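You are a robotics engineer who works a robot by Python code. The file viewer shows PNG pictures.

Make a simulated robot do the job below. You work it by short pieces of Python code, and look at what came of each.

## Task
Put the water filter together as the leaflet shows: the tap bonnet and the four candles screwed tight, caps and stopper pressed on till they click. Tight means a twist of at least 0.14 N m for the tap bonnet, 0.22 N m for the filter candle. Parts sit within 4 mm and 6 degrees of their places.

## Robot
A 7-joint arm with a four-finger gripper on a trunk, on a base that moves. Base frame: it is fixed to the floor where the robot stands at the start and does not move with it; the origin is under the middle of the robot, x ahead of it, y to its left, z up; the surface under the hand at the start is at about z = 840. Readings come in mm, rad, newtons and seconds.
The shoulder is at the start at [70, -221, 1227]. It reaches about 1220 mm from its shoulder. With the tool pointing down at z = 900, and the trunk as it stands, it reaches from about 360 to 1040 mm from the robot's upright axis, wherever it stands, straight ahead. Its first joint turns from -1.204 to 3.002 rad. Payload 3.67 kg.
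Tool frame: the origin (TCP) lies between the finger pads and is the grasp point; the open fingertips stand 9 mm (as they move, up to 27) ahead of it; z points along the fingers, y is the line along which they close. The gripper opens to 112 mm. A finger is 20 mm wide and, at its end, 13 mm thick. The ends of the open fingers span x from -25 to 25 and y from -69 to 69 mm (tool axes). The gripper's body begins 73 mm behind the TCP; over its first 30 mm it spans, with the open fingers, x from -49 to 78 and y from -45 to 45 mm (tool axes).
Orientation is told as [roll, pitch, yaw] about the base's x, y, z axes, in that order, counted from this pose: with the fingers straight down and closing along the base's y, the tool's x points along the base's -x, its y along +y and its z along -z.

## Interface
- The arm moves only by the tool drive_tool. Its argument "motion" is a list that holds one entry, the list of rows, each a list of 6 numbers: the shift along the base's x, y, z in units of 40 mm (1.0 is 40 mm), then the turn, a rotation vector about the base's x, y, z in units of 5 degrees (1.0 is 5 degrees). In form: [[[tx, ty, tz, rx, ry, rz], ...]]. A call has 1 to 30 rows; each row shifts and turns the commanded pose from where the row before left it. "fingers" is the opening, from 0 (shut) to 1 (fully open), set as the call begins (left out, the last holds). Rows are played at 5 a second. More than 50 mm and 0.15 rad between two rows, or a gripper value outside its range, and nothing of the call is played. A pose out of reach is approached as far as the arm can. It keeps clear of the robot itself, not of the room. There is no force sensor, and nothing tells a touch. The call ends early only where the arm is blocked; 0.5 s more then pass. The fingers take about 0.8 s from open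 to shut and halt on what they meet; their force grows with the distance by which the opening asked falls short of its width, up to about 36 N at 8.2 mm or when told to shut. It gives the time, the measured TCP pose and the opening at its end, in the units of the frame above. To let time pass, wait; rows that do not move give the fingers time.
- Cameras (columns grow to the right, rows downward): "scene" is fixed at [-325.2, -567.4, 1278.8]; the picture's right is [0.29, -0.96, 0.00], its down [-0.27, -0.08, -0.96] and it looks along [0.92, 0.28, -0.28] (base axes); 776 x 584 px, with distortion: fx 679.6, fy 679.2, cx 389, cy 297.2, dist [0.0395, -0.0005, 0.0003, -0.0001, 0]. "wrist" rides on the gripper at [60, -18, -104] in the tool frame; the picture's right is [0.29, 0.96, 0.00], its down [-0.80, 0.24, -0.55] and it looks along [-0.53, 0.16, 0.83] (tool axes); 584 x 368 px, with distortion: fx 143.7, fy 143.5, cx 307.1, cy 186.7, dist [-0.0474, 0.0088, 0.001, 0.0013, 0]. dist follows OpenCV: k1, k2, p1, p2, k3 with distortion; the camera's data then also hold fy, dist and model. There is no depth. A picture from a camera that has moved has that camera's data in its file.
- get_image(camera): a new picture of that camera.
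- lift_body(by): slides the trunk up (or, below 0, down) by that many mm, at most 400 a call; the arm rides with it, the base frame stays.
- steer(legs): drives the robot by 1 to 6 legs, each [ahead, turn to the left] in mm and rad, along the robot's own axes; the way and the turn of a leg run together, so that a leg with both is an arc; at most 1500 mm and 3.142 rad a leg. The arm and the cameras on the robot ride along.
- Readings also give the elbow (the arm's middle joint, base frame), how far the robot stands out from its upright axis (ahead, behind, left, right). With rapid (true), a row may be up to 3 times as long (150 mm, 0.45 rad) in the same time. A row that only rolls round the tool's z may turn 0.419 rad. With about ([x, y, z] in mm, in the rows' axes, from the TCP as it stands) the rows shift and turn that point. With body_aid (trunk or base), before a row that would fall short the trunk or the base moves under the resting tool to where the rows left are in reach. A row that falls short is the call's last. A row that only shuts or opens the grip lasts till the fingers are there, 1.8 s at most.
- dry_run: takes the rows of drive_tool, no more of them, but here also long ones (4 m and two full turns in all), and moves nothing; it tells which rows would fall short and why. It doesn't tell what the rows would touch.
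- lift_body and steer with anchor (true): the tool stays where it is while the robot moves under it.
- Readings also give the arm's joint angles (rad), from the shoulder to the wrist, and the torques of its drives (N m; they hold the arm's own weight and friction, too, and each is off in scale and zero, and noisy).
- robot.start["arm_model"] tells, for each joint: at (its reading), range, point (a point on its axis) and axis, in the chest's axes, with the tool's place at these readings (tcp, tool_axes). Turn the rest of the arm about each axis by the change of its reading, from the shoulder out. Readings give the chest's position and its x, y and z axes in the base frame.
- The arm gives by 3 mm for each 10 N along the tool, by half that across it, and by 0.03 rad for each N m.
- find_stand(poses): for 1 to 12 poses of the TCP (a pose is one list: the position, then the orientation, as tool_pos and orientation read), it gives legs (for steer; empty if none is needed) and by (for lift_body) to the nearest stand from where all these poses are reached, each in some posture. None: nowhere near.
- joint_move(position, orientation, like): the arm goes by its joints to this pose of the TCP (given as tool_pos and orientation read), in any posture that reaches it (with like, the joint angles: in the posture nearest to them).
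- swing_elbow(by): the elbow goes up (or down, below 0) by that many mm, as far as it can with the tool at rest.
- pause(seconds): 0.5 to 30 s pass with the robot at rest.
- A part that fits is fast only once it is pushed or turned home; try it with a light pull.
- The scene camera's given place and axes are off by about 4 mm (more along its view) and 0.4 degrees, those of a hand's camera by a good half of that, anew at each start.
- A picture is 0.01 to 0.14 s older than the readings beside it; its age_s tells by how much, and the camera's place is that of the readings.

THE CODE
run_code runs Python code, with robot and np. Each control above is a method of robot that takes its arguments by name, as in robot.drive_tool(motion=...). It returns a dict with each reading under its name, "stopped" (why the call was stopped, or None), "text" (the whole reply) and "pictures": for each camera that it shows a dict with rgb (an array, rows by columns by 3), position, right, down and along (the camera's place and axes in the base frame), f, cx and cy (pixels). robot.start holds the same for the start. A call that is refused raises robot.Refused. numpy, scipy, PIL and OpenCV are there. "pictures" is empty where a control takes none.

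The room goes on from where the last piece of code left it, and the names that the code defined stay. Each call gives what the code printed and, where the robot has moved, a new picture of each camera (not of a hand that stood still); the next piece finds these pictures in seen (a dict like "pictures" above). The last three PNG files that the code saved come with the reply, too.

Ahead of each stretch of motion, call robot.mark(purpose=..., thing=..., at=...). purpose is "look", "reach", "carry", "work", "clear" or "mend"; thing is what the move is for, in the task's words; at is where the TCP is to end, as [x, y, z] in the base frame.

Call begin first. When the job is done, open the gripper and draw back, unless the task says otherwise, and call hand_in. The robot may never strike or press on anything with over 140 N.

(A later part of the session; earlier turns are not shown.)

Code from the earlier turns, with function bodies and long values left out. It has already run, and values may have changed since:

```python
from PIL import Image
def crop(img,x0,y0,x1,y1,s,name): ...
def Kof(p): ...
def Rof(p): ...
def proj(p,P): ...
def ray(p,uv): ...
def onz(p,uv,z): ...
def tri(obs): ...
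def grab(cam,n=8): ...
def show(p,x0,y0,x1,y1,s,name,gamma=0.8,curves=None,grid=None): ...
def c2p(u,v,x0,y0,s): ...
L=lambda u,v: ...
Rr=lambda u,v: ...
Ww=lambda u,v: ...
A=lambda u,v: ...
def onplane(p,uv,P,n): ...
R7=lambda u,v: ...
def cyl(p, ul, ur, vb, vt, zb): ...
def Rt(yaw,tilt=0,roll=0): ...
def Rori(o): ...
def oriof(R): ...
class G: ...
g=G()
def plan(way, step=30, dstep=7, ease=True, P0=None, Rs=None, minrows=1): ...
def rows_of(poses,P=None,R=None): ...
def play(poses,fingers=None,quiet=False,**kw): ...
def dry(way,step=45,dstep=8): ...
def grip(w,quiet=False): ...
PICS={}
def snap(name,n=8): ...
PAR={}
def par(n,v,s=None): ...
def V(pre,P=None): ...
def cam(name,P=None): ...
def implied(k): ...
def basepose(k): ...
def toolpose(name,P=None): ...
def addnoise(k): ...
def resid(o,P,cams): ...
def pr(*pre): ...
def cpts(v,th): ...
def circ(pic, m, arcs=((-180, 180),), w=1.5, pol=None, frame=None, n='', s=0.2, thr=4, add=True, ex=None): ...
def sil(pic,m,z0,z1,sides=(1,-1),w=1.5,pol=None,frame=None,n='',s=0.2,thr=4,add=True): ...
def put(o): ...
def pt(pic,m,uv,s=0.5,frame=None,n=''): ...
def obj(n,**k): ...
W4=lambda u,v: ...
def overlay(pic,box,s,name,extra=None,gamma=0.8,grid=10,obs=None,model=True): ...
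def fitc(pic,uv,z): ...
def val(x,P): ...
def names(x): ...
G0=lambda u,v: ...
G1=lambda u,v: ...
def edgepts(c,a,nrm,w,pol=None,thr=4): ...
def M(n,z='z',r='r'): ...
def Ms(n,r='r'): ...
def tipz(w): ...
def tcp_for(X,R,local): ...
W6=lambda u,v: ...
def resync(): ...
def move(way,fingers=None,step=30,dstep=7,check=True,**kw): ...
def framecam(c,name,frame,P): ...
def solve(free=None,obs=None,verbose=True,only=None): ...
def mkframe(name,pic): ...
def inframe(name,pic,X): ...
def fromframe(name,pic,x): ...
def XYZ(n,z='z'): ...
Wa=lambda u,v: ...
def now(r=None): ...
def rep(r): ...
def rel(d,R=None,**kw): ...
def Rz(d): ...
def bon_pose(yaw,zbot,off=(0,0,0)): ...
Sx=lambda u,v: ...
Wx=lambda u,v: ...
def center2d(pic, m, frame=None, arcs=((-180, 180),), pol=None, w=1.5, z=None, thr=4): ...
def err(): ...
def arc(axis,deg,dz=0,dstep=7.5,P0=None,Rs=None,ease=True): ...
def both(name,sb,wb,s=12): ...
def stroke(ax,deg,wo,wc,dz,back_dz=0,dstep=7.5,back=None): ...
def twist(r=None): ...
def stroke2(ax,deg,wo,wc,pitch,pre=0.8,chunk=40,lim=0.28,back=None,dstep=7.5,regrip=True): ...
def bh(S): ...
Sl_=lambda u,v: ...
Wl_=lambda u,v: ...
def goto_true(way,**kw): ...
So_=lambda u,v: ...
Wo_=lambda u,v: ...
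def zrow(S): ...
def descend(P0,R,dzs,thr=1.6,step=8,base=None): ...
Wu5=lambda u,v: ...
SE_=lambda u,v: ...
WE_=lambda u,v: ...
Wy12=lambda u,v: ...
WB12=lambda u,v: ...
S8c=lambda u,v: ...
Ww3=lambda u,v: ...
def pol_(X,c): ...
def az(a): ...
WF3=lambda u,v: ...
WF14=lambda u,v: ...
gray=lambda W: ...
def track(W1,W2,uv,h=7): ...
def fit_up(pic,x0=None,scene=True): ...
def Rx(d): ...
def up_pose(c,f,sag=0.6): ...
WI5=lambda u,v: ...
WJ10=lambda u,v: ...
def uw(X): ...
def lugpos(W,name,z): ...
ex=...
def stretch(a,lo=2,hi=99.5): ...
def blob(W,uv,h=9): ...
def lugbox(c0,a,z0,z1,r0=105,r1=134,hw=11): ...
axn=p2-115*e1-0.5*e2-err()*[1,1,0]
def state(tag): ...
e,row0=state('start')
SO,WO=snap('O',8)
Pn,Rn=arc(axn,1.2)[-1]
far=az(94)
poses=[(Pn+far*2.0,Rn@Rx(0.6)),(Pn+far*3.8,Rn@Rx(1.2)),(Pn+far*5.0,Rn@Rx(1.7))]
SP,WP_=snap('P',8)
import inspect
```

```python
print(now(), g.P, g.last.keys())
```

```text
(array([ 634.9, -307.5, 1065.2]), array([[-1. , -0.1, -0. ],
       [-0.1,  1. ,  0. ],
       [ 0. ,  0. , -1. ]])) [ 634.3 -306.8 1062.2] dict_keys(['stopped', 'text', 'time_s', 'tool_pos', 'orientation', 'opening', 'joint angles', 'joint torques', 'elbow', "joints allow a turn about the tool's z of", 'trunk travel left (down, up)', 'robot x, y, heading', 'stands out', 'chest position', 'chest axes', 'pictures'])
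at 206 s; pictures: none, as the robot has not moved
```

```python
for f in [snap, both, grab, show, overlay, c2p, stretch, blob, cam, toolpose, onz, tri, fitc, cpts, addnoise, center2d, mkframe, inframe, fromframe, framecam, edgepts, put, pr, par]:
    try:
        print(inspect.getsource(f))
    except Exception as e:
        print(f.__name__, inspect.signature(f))
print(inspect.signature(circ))
pr(['up','ub','ut','um','p2','lid','cup','yel','stop','wa'])
```

```text
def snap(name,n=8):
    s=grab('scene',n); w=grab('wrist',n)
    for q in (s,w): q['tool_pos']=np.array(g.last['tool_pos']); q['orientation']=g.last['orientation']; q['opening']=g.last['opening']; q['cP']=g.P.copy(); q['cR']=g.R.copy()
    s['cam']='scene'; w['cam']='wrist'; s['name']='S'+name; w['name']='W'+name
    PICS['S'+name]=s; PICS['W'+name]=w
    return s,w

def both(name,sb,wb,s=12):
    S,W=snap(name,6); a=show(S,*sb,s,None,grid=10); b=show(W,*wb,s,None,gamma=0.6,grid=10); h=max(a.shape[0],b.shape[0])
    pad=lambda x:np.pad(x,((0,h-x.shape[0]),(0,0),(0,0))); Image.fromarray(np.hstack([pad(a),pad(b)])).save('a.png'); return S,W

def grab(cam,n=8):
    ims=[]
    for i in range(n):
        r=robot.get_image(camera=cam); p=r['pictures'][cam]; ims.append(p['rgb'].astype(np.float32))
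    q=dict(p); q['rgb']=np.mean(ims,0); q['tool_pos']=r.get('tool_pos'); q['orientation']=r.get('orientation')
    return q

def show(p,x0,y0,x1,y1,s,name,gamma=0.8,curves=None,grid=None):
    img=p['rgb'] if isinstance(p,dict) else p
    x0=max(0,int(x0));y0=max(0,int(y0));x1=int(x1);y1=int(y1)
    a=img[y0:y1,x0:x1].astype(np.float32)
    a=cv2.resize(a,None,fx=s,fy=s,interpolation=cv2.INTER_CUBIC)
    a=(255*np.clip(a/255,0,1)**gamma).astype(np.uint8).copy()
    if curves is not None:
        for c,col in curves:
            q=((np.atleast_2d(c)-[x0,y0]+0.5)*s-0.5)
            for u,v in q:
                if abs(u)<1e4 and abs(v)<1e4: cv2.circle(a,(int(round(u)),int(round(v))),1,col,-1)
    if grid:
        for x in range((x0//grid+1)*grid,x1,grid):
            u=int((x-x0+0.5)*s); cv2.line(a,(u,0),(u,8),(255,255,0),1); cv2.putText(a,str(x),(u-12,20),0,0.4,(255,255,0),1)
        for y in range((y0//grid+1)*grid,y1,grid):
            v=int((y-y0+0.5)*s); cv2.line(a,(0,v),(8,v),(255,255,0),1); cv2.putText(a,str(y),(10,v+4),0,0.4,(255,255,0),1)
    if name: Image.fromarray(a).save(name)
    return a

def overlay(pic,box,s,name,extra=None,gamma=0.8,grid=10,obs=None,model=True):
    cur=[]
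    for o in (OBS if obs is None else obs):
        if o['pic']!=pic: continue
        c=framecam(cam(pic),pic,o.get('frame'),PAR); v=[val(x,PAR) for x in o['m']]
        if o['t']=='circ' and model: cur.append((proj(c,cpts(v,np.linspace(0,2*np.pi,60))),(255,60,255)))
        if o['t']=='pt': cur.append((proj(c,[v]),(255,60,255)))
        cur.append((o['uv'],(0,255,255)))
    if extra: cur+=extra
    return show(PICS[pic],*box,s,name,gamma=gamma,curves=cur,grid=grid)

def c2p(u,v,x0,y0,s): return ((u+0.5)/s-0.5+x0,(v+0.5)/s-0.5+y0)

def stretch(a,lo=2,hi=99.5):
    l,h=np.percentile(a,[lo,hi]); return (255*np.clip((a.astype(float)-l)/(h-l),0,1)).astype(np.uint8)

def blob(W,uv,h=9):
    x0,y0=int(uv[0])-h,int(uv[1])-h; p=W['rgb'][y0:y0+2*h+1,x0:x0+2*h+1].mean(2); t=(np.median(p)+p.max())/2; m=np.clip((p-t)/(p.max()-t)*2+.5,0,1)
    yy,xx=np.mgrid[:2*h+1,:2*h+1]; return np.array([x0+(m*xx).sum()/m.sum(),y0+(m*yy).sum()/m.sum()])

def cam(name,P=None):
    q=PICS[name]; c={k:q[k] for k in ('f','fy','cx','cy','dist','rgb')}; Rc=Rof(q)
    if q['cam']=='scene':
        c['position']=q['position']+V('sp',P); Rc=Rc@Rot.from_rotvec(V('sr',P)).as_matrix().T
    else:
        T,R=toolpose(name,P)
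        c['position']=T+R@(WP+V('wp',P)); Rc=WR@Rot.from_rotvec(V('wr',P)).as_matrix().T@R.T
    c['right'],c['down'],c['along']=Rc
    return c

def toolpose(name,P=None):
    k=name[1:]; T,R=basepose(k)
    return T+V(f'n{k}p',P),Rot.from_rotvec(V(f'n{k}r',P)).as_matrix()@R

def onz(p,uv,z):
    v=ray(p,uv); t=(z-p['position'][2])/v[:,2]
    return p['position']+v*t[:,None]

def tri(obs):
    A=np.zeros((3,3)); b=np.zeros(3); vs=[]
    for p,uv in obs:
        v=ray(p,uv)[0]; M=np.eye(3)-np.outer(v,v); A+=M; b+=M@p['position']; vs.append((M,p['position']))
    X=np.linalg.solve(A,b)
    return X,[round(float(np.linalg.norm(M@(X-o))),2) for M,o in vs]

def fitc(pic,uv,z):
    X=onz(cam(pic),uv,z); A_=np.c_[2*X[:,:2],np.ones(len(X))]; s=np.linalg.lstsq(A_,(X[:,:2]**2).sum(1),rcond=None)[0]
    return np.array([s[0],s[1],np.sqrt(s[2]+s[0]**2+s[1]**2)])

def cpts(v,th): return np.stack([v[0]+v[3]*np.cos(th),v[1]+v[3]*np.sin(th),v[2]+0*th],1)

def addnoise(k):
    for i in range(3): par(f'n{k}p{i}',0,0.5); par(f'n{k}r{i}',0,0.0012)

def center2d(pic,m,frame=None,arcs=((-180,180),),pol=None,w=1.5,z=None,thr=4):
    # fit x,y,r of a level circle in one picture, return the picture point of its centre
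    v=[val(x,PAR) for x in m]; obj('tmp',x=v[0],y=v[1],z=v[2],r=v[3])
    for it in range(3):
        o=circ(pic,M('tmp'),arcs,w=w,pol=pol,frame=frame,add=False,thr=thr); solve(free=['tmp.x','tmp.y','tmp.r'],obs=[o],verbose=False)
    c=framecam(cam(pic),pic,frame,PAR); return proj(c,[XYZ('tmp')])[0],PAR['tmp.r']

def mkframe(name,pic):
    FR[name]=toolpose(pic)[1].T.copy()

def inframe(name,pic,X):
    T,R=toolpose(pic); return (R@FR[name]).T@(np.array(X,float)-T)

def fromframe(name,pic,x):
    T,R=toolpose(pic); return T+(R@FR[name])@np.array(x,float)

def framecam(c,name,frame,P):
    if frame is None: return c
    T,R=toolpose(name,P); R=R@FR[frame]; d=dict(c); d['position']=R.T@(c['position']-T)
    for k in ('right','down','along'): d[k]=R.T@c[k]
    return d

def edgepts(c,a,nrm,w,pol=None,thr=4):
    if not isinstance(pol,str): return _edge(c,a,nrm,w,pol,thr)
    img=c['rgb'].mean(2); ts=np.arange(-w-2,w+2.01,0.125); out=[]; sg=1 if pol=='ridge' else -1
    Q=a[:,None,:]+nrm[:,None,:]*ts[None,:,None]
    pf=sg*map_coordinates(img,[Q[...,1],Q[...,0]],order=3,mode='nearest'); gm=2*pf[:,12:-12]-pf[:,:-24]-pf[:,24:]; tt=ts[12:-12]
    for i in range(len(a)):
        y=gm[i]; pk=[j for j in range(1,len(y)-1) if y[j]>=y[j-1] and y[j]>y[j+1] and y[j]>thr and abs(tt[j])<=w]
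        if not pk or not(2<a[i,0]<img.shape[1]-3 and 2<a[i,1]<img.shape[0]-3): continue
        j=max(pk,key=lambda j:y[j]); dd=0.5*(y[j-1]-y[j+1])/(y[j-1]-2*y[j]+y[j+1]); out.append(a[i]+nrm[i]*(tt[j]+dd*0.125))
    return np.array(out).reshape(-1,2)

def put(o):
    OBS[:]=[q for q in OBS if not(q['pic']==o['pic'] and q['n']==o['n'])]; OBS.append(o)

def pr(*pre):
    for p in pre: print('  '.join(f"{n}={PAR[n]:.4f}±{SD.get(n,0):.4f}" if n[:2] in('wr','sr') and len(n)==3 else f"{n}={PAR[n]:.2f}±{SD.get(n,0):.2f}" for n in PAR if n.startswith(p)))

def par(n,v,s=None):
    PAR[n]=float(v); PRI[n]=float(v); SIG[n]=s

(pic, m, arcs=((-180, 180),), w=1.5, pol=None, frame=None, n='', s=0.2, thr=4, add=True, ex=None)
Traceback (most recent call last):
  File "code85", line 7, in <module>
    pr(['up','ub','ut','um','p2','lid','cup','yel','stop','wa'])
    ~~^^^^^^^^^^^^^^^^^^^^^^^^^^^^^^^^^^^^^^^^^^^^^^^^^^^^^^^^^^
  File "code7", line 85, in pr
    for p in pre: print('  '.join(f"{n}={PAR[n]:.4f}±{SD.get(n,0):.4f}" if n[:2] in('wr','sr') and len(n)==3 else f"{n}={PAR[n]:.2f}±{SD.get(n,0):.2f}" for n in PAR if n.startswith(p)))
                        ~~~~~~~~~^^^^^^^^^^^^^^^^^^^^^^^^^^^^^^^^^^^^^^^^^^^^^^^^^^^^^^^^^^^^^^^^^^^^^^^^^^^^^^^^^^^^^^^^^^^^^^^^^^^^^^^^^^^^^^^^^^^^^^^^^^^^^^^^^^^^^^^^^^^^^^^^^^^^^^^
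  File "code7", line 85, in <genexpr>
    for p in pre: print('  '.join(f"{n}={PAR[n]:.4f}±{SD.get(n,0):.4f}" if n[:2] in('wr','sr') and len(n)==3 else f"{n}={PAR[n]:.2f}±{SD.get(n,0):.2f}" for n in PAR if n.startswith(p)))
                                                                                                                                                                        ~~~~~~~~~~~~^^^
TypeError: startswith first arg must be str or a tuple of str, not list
at 206 s; pictures: none, as the robot has not moved
```

```python
pr('up','ub','ut','um','p2','lid','cup','yel','stop','wa')
show(PICS['SP'],0,0,776,584,2,'a.png',grid=50)
show(PICS['WP'],0,0,584,368,2.5,'b.png',grid=50,gamma=0.7)
show(PICS['WF'],0,0,584,368,2.5,'c.png',grid=50,gamma=0.7)
print(g.last['text'])
```

```text
up.x=826.88±0.69  up.y=145.72±0.55  up.z=979.33±0.67  up.r=102.95±1.12  up.zb=857.78±0.67  up.rw=105.60±0.00  up.ri=101.90±0.00  up.zi=980.03±1.08
ub.x=627.78±1.75  ub.y=-204.32±0.68  ub.z=975.43±0.72  ub.rs=99.00±1.62  ub.zs=964.26±0.76
ut.x=624.39±0.73  ut.y=-206.15±0.40  ut.z=1097.92±0.44  ut.zi=1099.61±0.92
um.x=626.50±0.00  um.y=-201.50±0.00
p2.x=626.61±0.31  p2.y=-203.44±0.24
lid.x=498.00±0.00  lid.y=-494.00±0.00  lid.z=861.00±0.00  lid.r=107.50±0.00  lid.zn=882.00±0.00  lid.rn=31.00±0.00
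cup.x=725.78±0.25  cup.y=-522.17±0.23  cup.z=871.31±0.42  cup.r=29.85±0.10  cup.ri=21.11±0.08  cup.rb=24.28±0.17
yel.x=677.71±1.43  yel.y=-693.67±0.77  yel.z=857.60±0.99  yel.r=22.08±0.33
stop.x=619.22±0.00  stop.y=-658.85±0.00  stop.z=874.30±0.00  stop.r=9.50±0.00  stop.zd=859.30±0.00  stop.rd=31.00±0.00
wa1.x=645.91±2.23  wa1.y=133.21±2.03  wa1.z=859.77±1.51  wa2.x=671.06±2.41  wa2.y=201.67±2.33  wa2.z=859.73±1.55
time_s: 205.9
tool_pos: [635.1, -306.6, 1065.7]
orientation: [0.008, 0.009, 0.075]
opening: 6.8
joint angles: [2.33, 0.829, 0.49, 2.07, 1.854, 0.956, -2.342]
joint torques: [35.15, -14.37, 17.18, -4.09, 0.11, -0.43, -0.05]
elbow: [356.2, -591.2, 1557.8]
joints allow a turn about the tool's z of: [6.109, -0.698]
trunk travel left (down, up): [-775.0, 65.0]
robot x, y, heading: [-0.4, -3.5, 0.003]
stands out: [705.0, 280.0, 300.0, 693.0]
chest position: [1.3, -1.1, 1329.2]
chest axes: [[1.0, -0.0003, -0.0006], [0.0003, 1.0, 0.0006], [0.0006, -0.0006, 1.0]]
at 206 s; pictures: a.png, b.png, c.png
```

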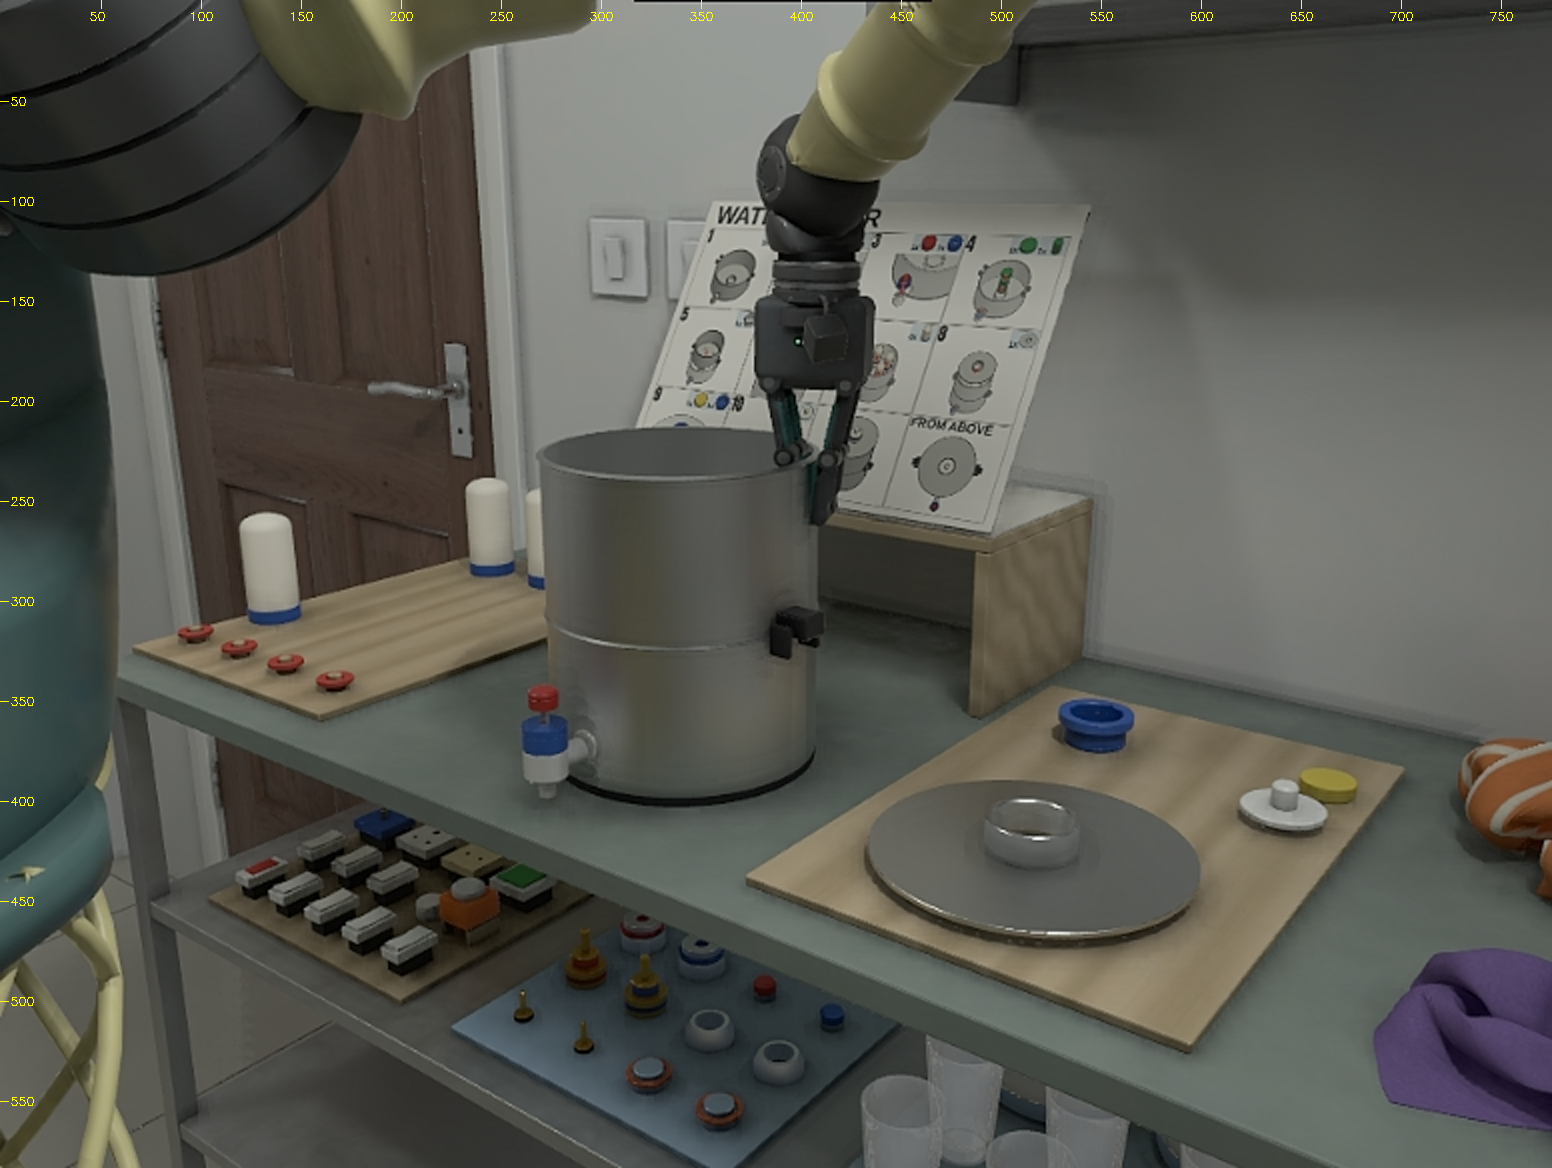

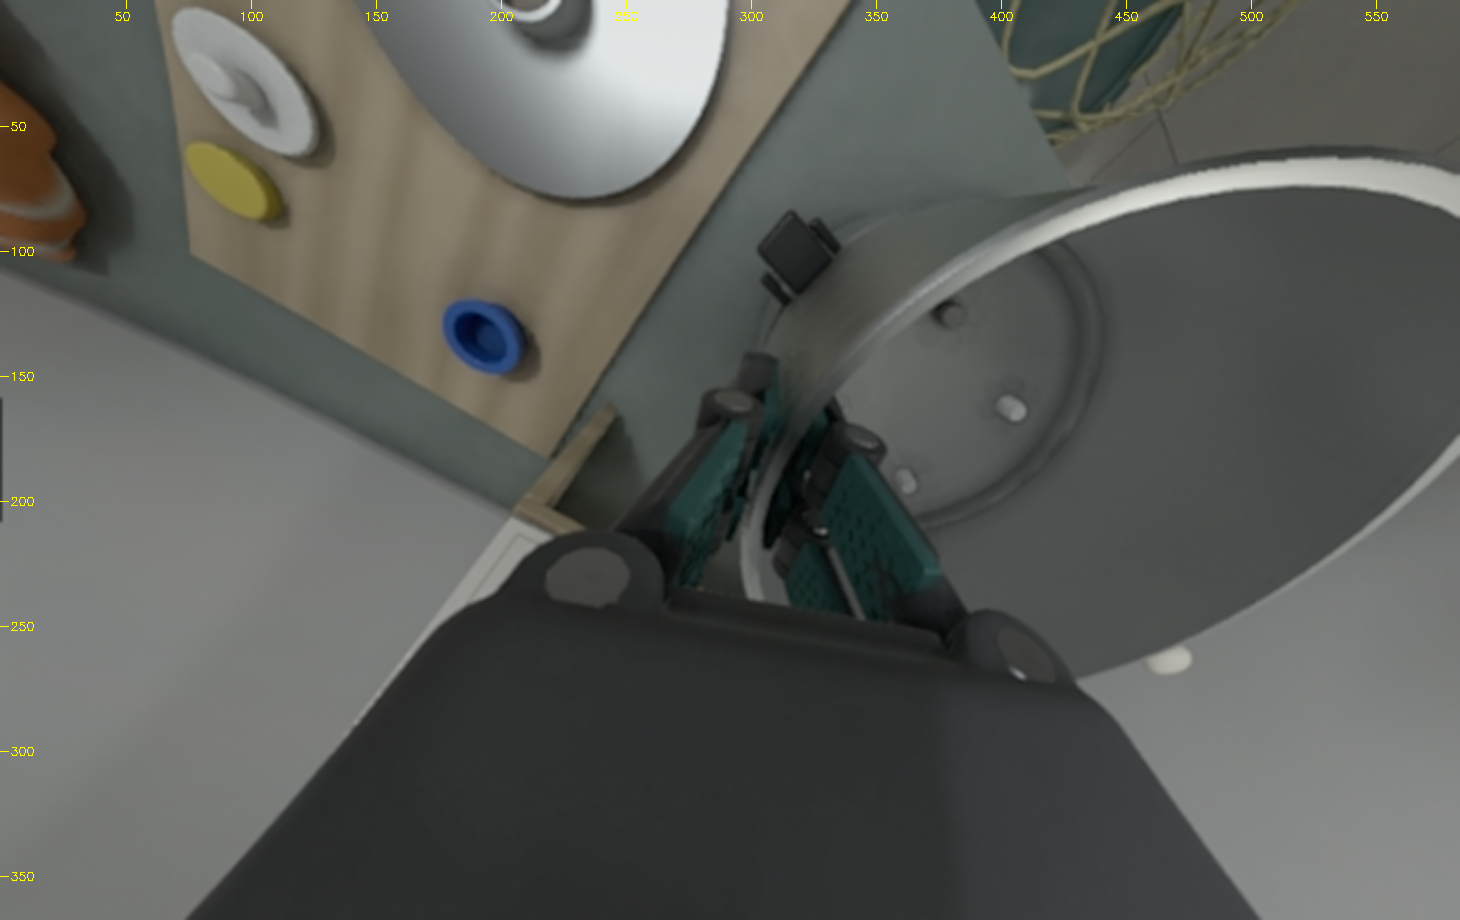

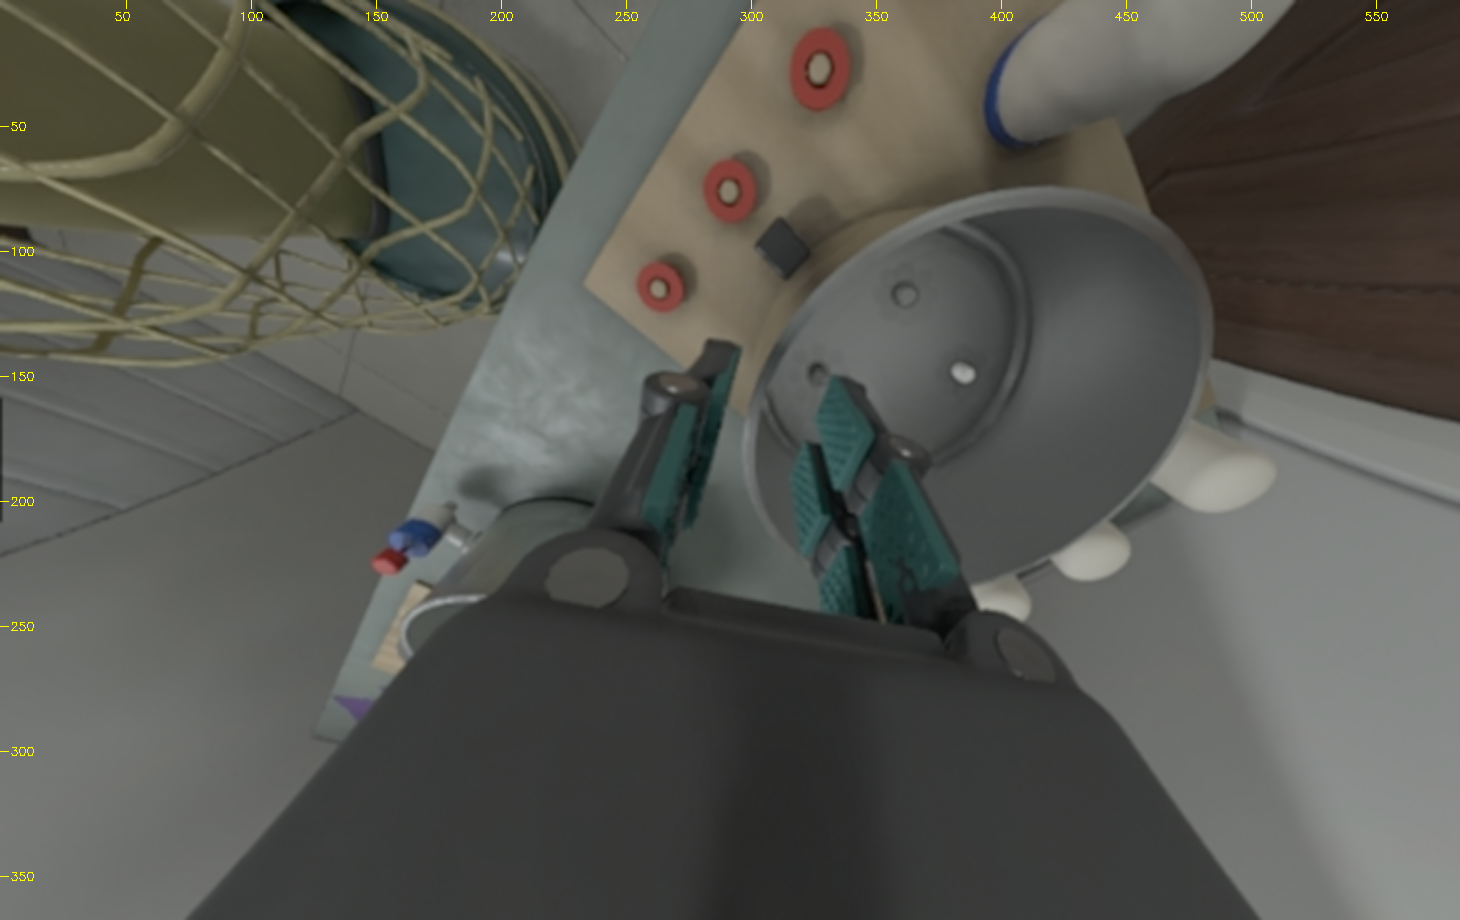

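```python
for j in robot.start['arm_model']['joints'] if isinstance(robot.start['arm_model'],dict) and 'joints' in robot.start['arm_model'] else [robot.start['arm_model']]: print(j)
for k in PICS:
    if k[0]=='S' and PICS[k].get('tool_pos') is not None:
        print(k,np.round(PICS[k]['tool_pos']),np.degrees(PICS[k]['orientation']).round(0),PICS[k].get('opening'))
```

```text
{'at': [2.90301, 0.27454, 0.00559, 2.19877, -0.40509, -0.73723, 0.24417], 'range': [[-1.15192, 2.96706], [-0.40143, 2.56563], [-2.56563, 2.56563], [0.03491, 2.51327], [-2.86234, 2.86234], [-2.00713, 2.00713], [-3.00197, 3.00197]], 'point': [[69.8, -135.7, 0.1], [69.8, -221.0, 0.2], [105.3, -263.3, 146.1], [223.6, -361.7, 478.0], [351.5, -344.5, 387.1], [564.7, -291.2, 145.7], [564.8, -291.2, 90.7]], 'axis': [[0.0, -1.0, 0.0004], [0.9717, -0.0001, -0.2361], [0.2273, -0.2708, 0.9354], [0.0587, 0.9626, 0.2645], [0.6531, 0.1633, -0.7394], [0.2437, -0.9699, 0.001], [0.0015, -0.0007, -1.0]], 'slides': [False, False, False, False, False, False, False], 'tcp': [565.0, -291.3, -75.8], 'tool_axes': [[-1.0, -0.0019, -0.0015], [-0.0019, 1.0, -0.0007], [0.0015, -0.0007, -1.0]]}
S0 [ 565. -292. 1151.] [-0. -0.  0.] 112.2
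S1 [ 691. -500. 1039.] [-0. -8. 35.] 112.2
S2 [ 790. -488.  938.] [ -0. -10.  70.] 39.6
S3 [ 789. -488.  898.] [  0. -10.  70.] 6.1
S4 [ 788. -496.  928.] [  0. -10.  70.] 6.1
S5 [ 457. -253.  985.] [  0. -10.  70.] 6.1
S6 [ 449. -172.  974.] [  0. -10.  70.] 6.1
S7 [ 485. -170.  953.] [  1. -10.  70.] 6.1
S8 [ 477. -166. 1026.] [  0. -10.  70.] 17.8
S9 [ 792. -575.  891.] [ 0. -8. 70.] 48.0
Sa [ 791. -575.  881.] [ 0. -8. 70.] 34.0
Sb [ 478. -163.  984.] [ 0. -8. 40.] 34.0
Sc [ 478. -164.  943.] [ 0. -8. 40.] 34.0
Sd [ 477. -164.  930.] [ 0. -8. 40.] 34.0
Se [ 489. -131.  929.] [  0.  -8. -82.] 34.0
Sf [ 488. -132.  926.] [  0.  -8. -82.] 33.3
Sg [ 488. -133.  926.] [  0.  -8. -82.] 33.3
Sh [ 488. -132.  924.] [  0.  -8. -82.] 34.0
Si [ 489. -133.  924.] [  0.  -8. -82.] 33.4
Sj [ 489. -133.  924.] [  0.  -8. -82.] 33.0
Sk [ 488. -134.  923.] [  0.  -8. -82.] 33.6
Sl [ 489. -133. 1007.] [  0.  -8. -51.] 38.5
Sm [ 675. -488.  911.] [  0.   0. -34.] 34.5
Sn [ 676. -488.  877.] [  0.   0. -34.] 19.1
So [ 490. -151.  990.] [ 0.  0. 12.] 19.1
Sp [ 492. -150.  961.] [ 0.  0. 12.] 19.1
Sq [ 493. -149.  952.] [ 0.  0. 12.] 19.1
Sr [ 491. -149.  950.] [ 0. -0. 12.] 19.1
Ss [ 493. -149.  959.] [ 0.  0. 12.] 19.1
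St [ 495. -156. 1015.] [ 0.  0. 12.] 26.2
Su [ 715. -627.  968.] [ 0.  0. -5.] 56.1
Sv [ 715. -626.  921.] [ 0.  0. -5.] 38.3
Sw [ 627. -205.  965.] [  0.  -0. -15.] 38.3
Sx [ 626. -203.  927.] [  0.  -0. -15.] 38.3
Sy [ 626. -213. 1015.] [  0.   0. -25.] 60.2
Sz [ 652. -592.  912.] [  0.   0. -92.] 62.1
SA [ 650. -592.  878.] [  0.   0. -92.] 45.8
SB [ 626. -204.  991.] [  0.  -0. -60.] 45.8
SC [ 626. -203.  948.] [  0.  -0. -60.] 45.8
SD [ 626. -204.  954.] [  0.  -0. -60.] 45.8
SE [ 626. -194. 1056.] [  0.  -0. -60.] 59.9
SF [ 727.  137. 1025.] [  0.   0. -84.] 33.5
SG [725. 134. 961.] [  0.   0. -84.] 6.9
SH [724. 132. 982.] [ -0.  -0. -84.] 7.3
SI [ 634. -306. 1097.] [2. 0. 4.] 7.3
SJ [ 636. -307. 1066.] [ 4. -0.  5.] 7.0
SK [ 638. -307. 1078.] [1. 0. 5.] 7.1
SL [ 636. -307. 1068.] [ 3. -0.  5.] 6.8
SM [ 635. -309. 1067.] [ 3. -0.  6.] 6.8
SN [ 635. -308. 1068.] [ 3. -0.  7.] 6.8
SO [ 634. -312. 1066.] [3. 0. 4.] 6.8
SP [ 635. -307. 1066.] [0. 1. 4.] 6.8
at 206 s; pictures: none, as the robot has not moved
```

```python
def toolbox(pic,boxes,s=5,half=(75,110),ctr=(0,0,-70),gamma=0.6):
    T,R=toolpose(pic) if f'n{pic[1:]}p0' in PAR else (addnoise(pic[1:]),toolpose(pic))[1]
    c=cam(pic); cur=[]
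    for (x0,x1,y0,y1,z),col in boxes:
        t=np.linspace(0,1,25)[:,None]; cs=np.array([[x0,y0,z],[x1,y0,z],[x1,y1,z],[x0,y1,z],[x0,y0,z]],float)
        X=np.concatenate([a+(b-a)*t for a,b in zip(cs,cs[1:])]); cur.append((proj(c,T+X@R.T),col))
    u=proj(c,[T+R@np.array(ctr,float)])[0]
    return show(PICS[pic],u[0]-half[0],u[1]-half[1],u[0]+half[0],u[1]+half[1],s,None,gamma=gamma,curves=cur)
bx=[((-49,78,-45,45,-73),(255,0,255)),((-49,78,-45,45,-103),(0,255,255))]
ims=[toolbox(k,bx,4,(65,100)) for k in ['SP','SE','Sz']]
Image.fromarray(np.hstack([i[:796,:516] for i in ims])).save('a.png')
ims=[toolbox(k,bx,4,(65,100)) for k in ['S8','Sk','St']]
Image.fromarray(np.hstack([i[:796,:516] for i in ims])).save('b.png')
```

```text
at 206 s; pictures: a.png, b.png
```

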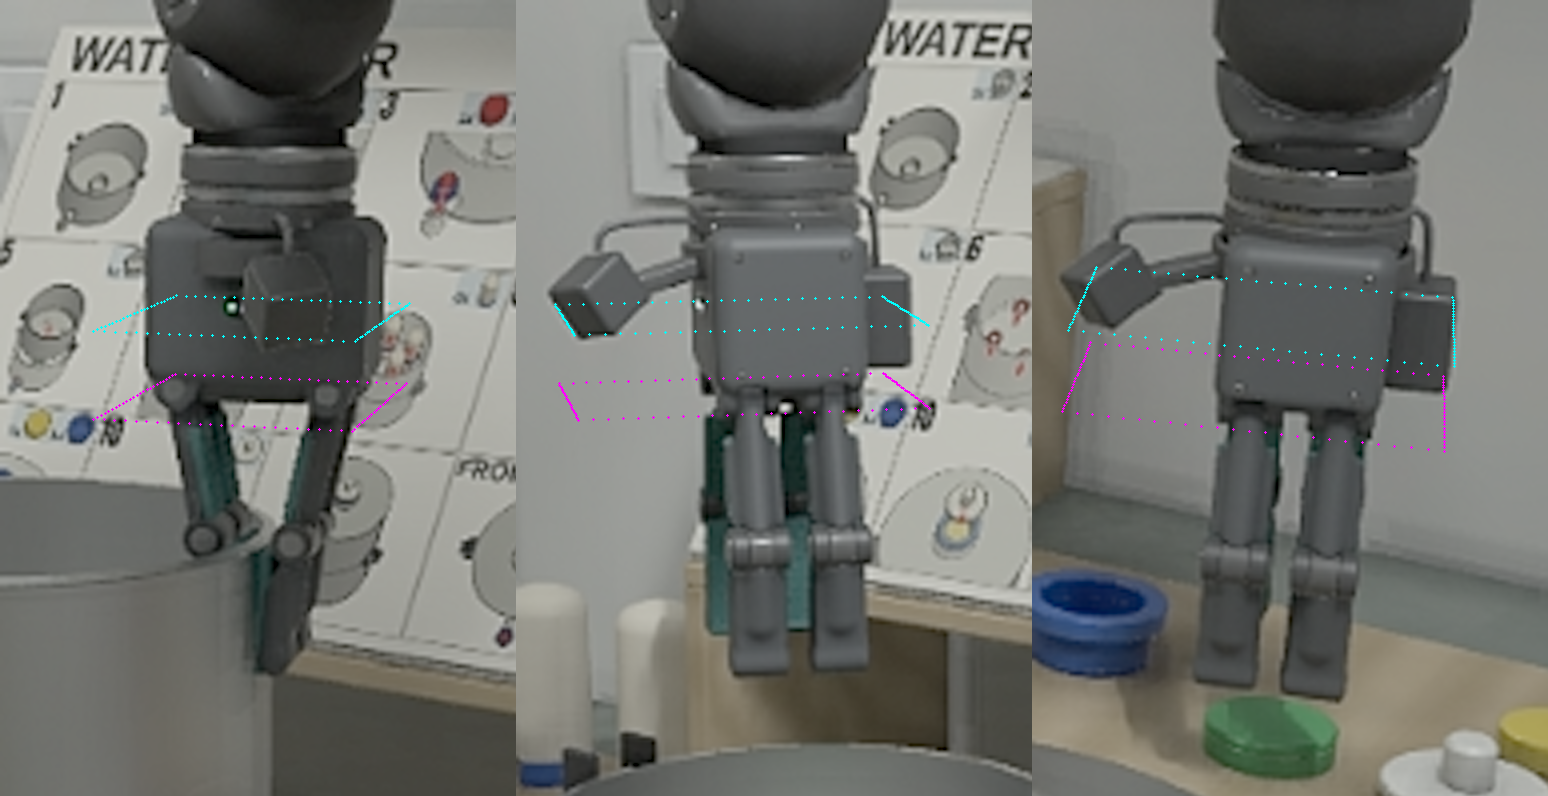

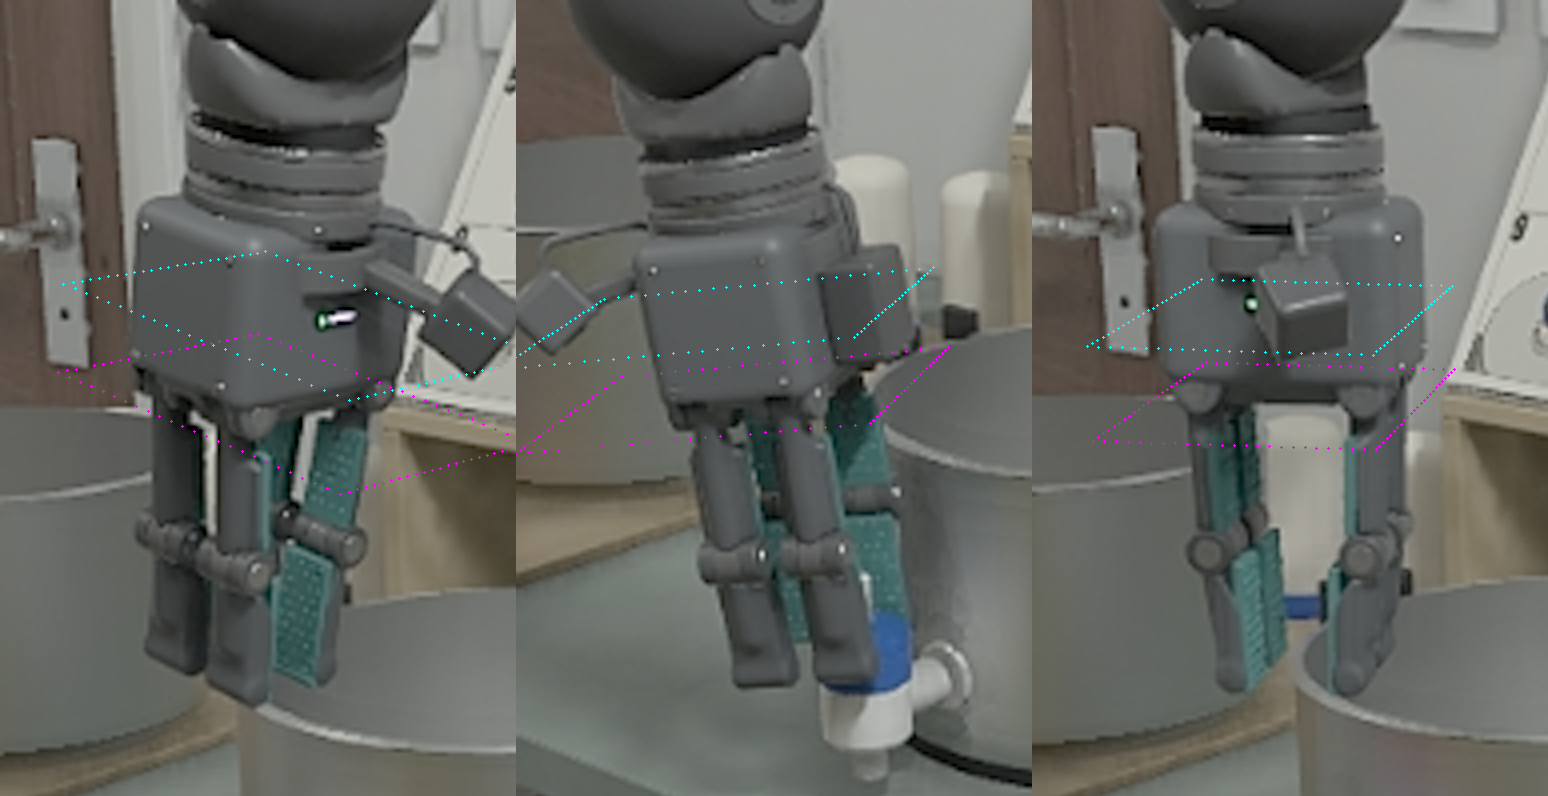

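```python
Pv=np.array([645,-205,1150.])
robot.mark(purpose='clear',thing='upper chamber',at=[635,-307,1135])
grip(46)
robot.mark(purpose='reach',thing='red washer',at=[646,133,885])
move([(g.P+[0,0,72],g.R),(Pv,Rt(15,6))],step=30)
S,W=snap('Q',8); addnoise('Q')
show(W,150,0,560,300,3.6,'a.png',gamma=0.6,grid=20)
show(S,230,150,480,420,4,'b.png',grid=20)
```

```text
t 207.5 pos [ 634.8 -307.2 1064.1] err [ 0.5 -0.3  1.8] rot err [0.4, 0.25, 0.07] open 45.4 stopped None
   q [2.33, 0.82, 0.485, 2.072, 1.84, 0.956, -2.328] tq [32.18, -13.28, 14.62, -4.09, -0.01, 0.35, -0.11] elbow [357.5, -588.6, 1556.1] chest z 1328.4
t 209.6 pos [ 646.2 -204.9 1150.9] err [1.2 0.1 0.9] rot err [0.31, 0.19, 0.17] open 45.4 stopped None
   q [2.391, 0.716, 0.639, 2.115, 1.894, 0.958, -2.361] tq [31.94, -10.81, 15.7, -5.89, -0.14, 0.27, 0.14] elbow [366.9, -546.1, 1603.7] chest z 1328.3
at 210 s; pictures: scene, wrist, a.png, b.png
```

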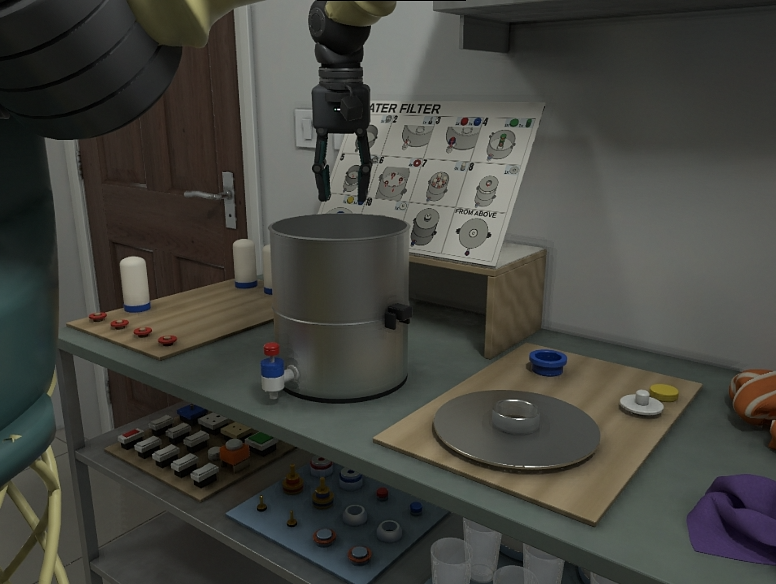

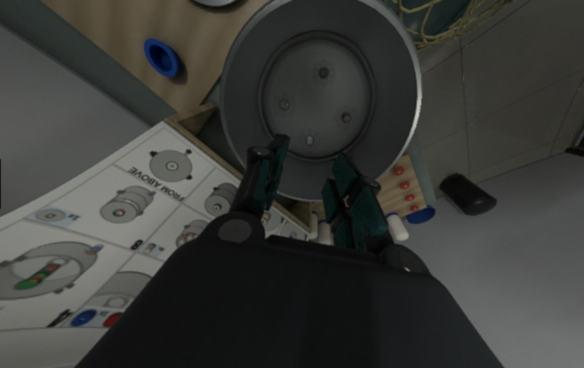

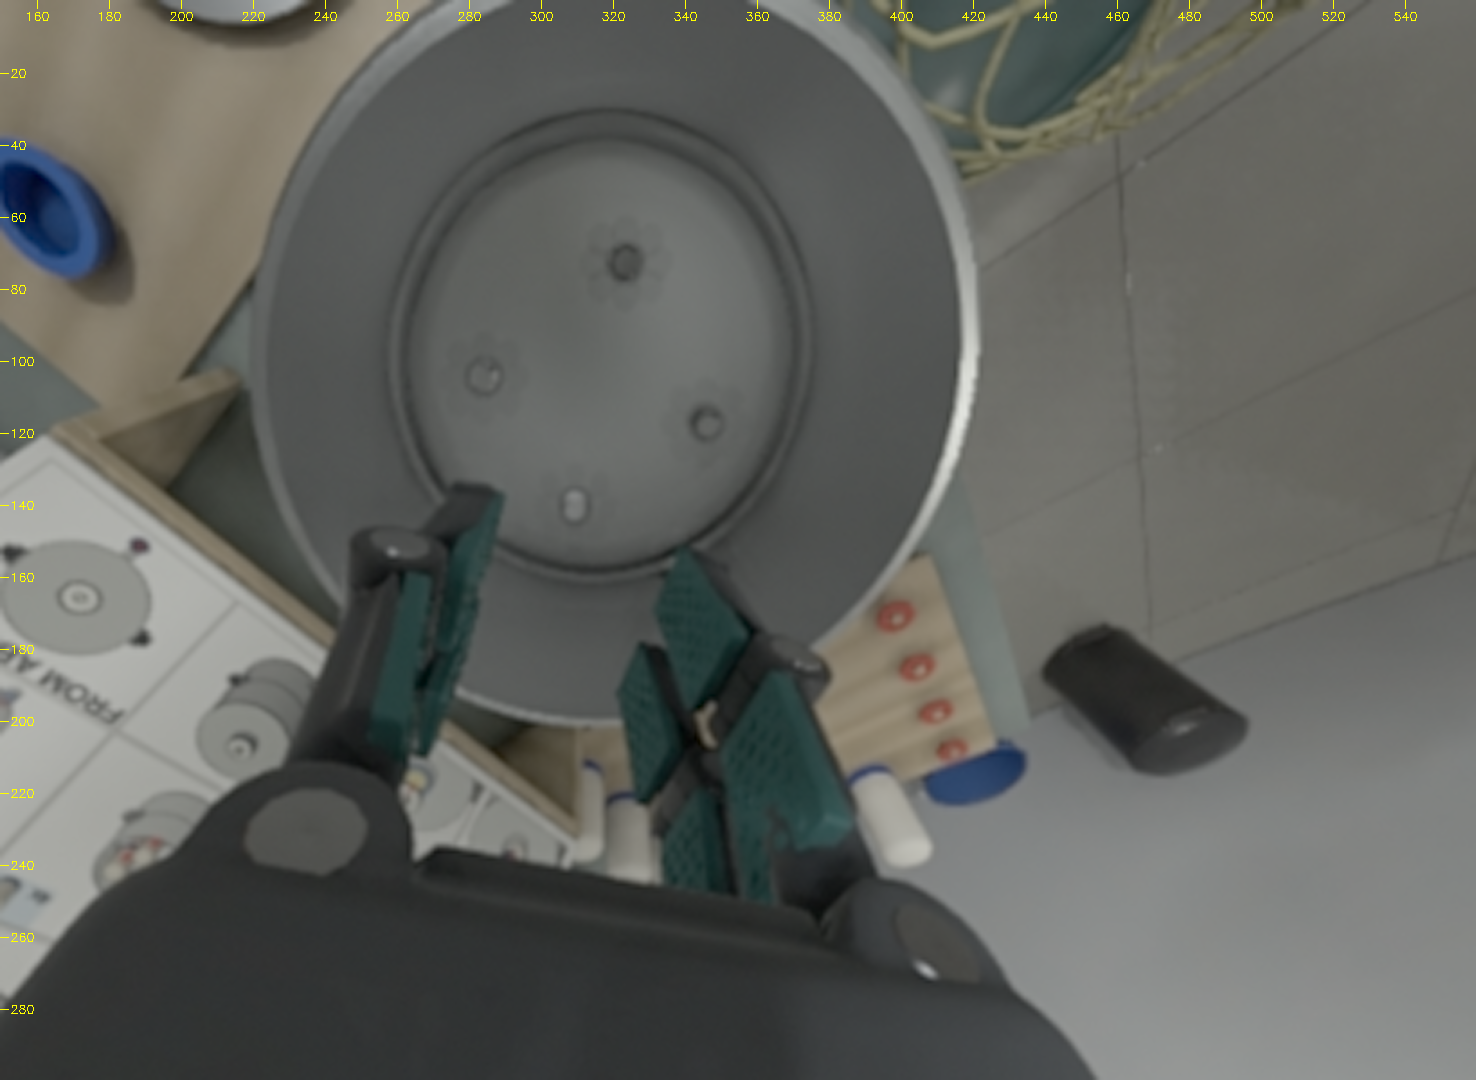

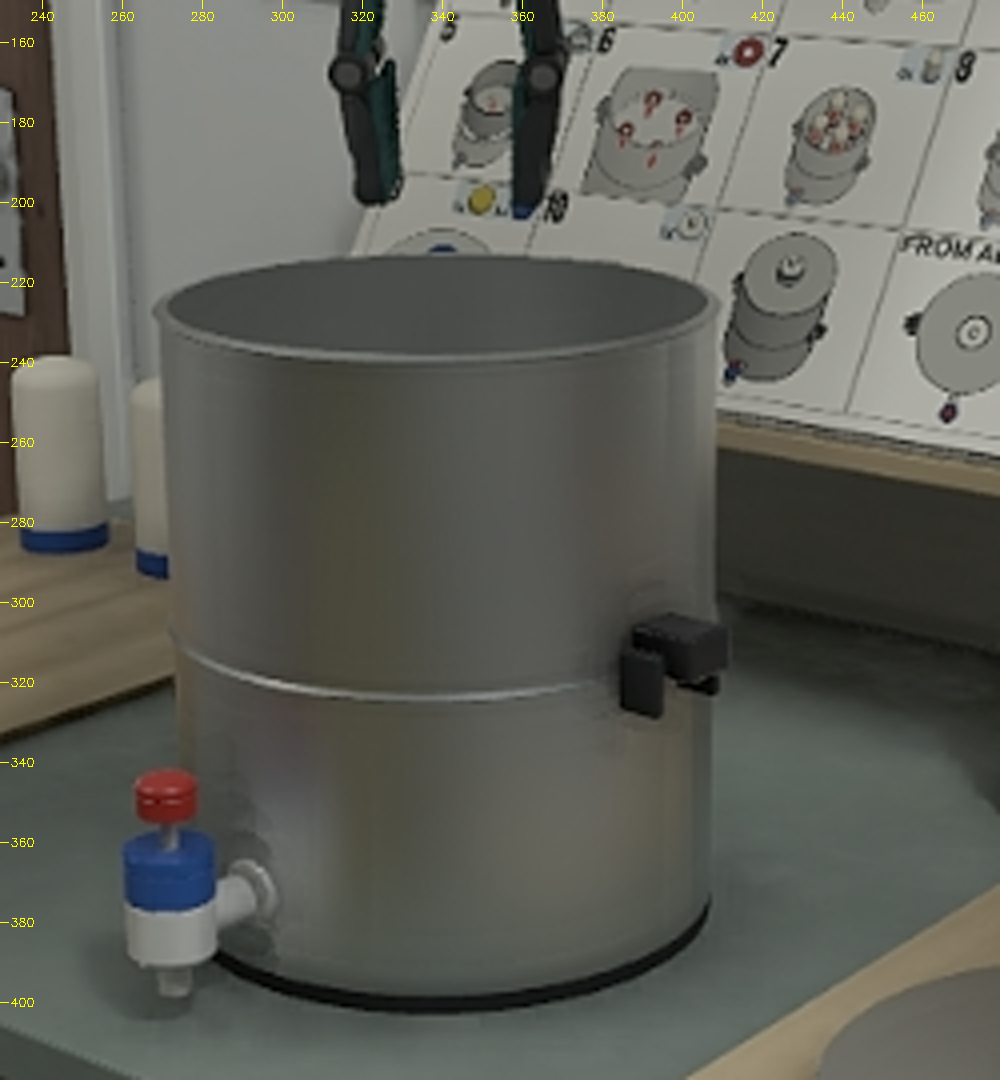

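```python
obj('uc',x=626.3,y=-204.5,z=1085.5,r=102.4,ro=108.0,zs=966,rs=101.5)
par('uc.rw',105.8)
def exf(a): # fingers in WQ
    return ((a[:,0]>235)&(a[:,0]<300)&(a[:,1]>128))|((a[:,0]>315)&(a[:,0]<388)&(a[:,1]>145))
for it in range(2):
    circ('WQ',M('uc'),pol=1,w=2.0,ex=exf,n='ucin',thr=2)
    circ('SQ',M('uc'),((-80,80),),pol=1,w=1.5,n='ucin',thr=2)
    circ('SQ',M('uc','z','ro'),((100,260),),pol=1,w=1.5,n='ucout',thr=2)
    sil('SQ',['uc.x','uc.y','uc.rw'],1000,1075,n='ucsil',thr=2)
    solve(only='Q')
pr('uc','nQ','p2')
overlay('WQ',(210,0,430,210),6,'a.png',gamma=0.6)
overlay('SQ',(255,200,425,410),6,'b.png')
```

```text
WQ:ucin 0.81; SQ:ucin 0.16; SQ:ucout 0.37; SQ:ucsil 0.14
WQ:ucin 0.11; SQ:ucin 0.16; SQ:ucout 0.26; SQ:ucsil 0.30
uc.x=627.28±0.58  uc.y=-204.47±0.31  uc.z=1085.92±0.40  uc.r=101.60±0.32  uc.ro=103.34±0.78  uc.zs=966.00±0.00  uc.rs=101.50±0.00  uc.rw=105.86±0.19
nQp0=-0.06±0.48  nQr0=0.00±0.00  nQp1=0.18±0.30  nQr1=-0.00±0.00  nQp2=0.02±0.46  nQr2=-0.00±0.00
p2.x=626.64±0.31  p2.y=-203.45±0.24
at 210 s; pictures: a.png, b.png
```

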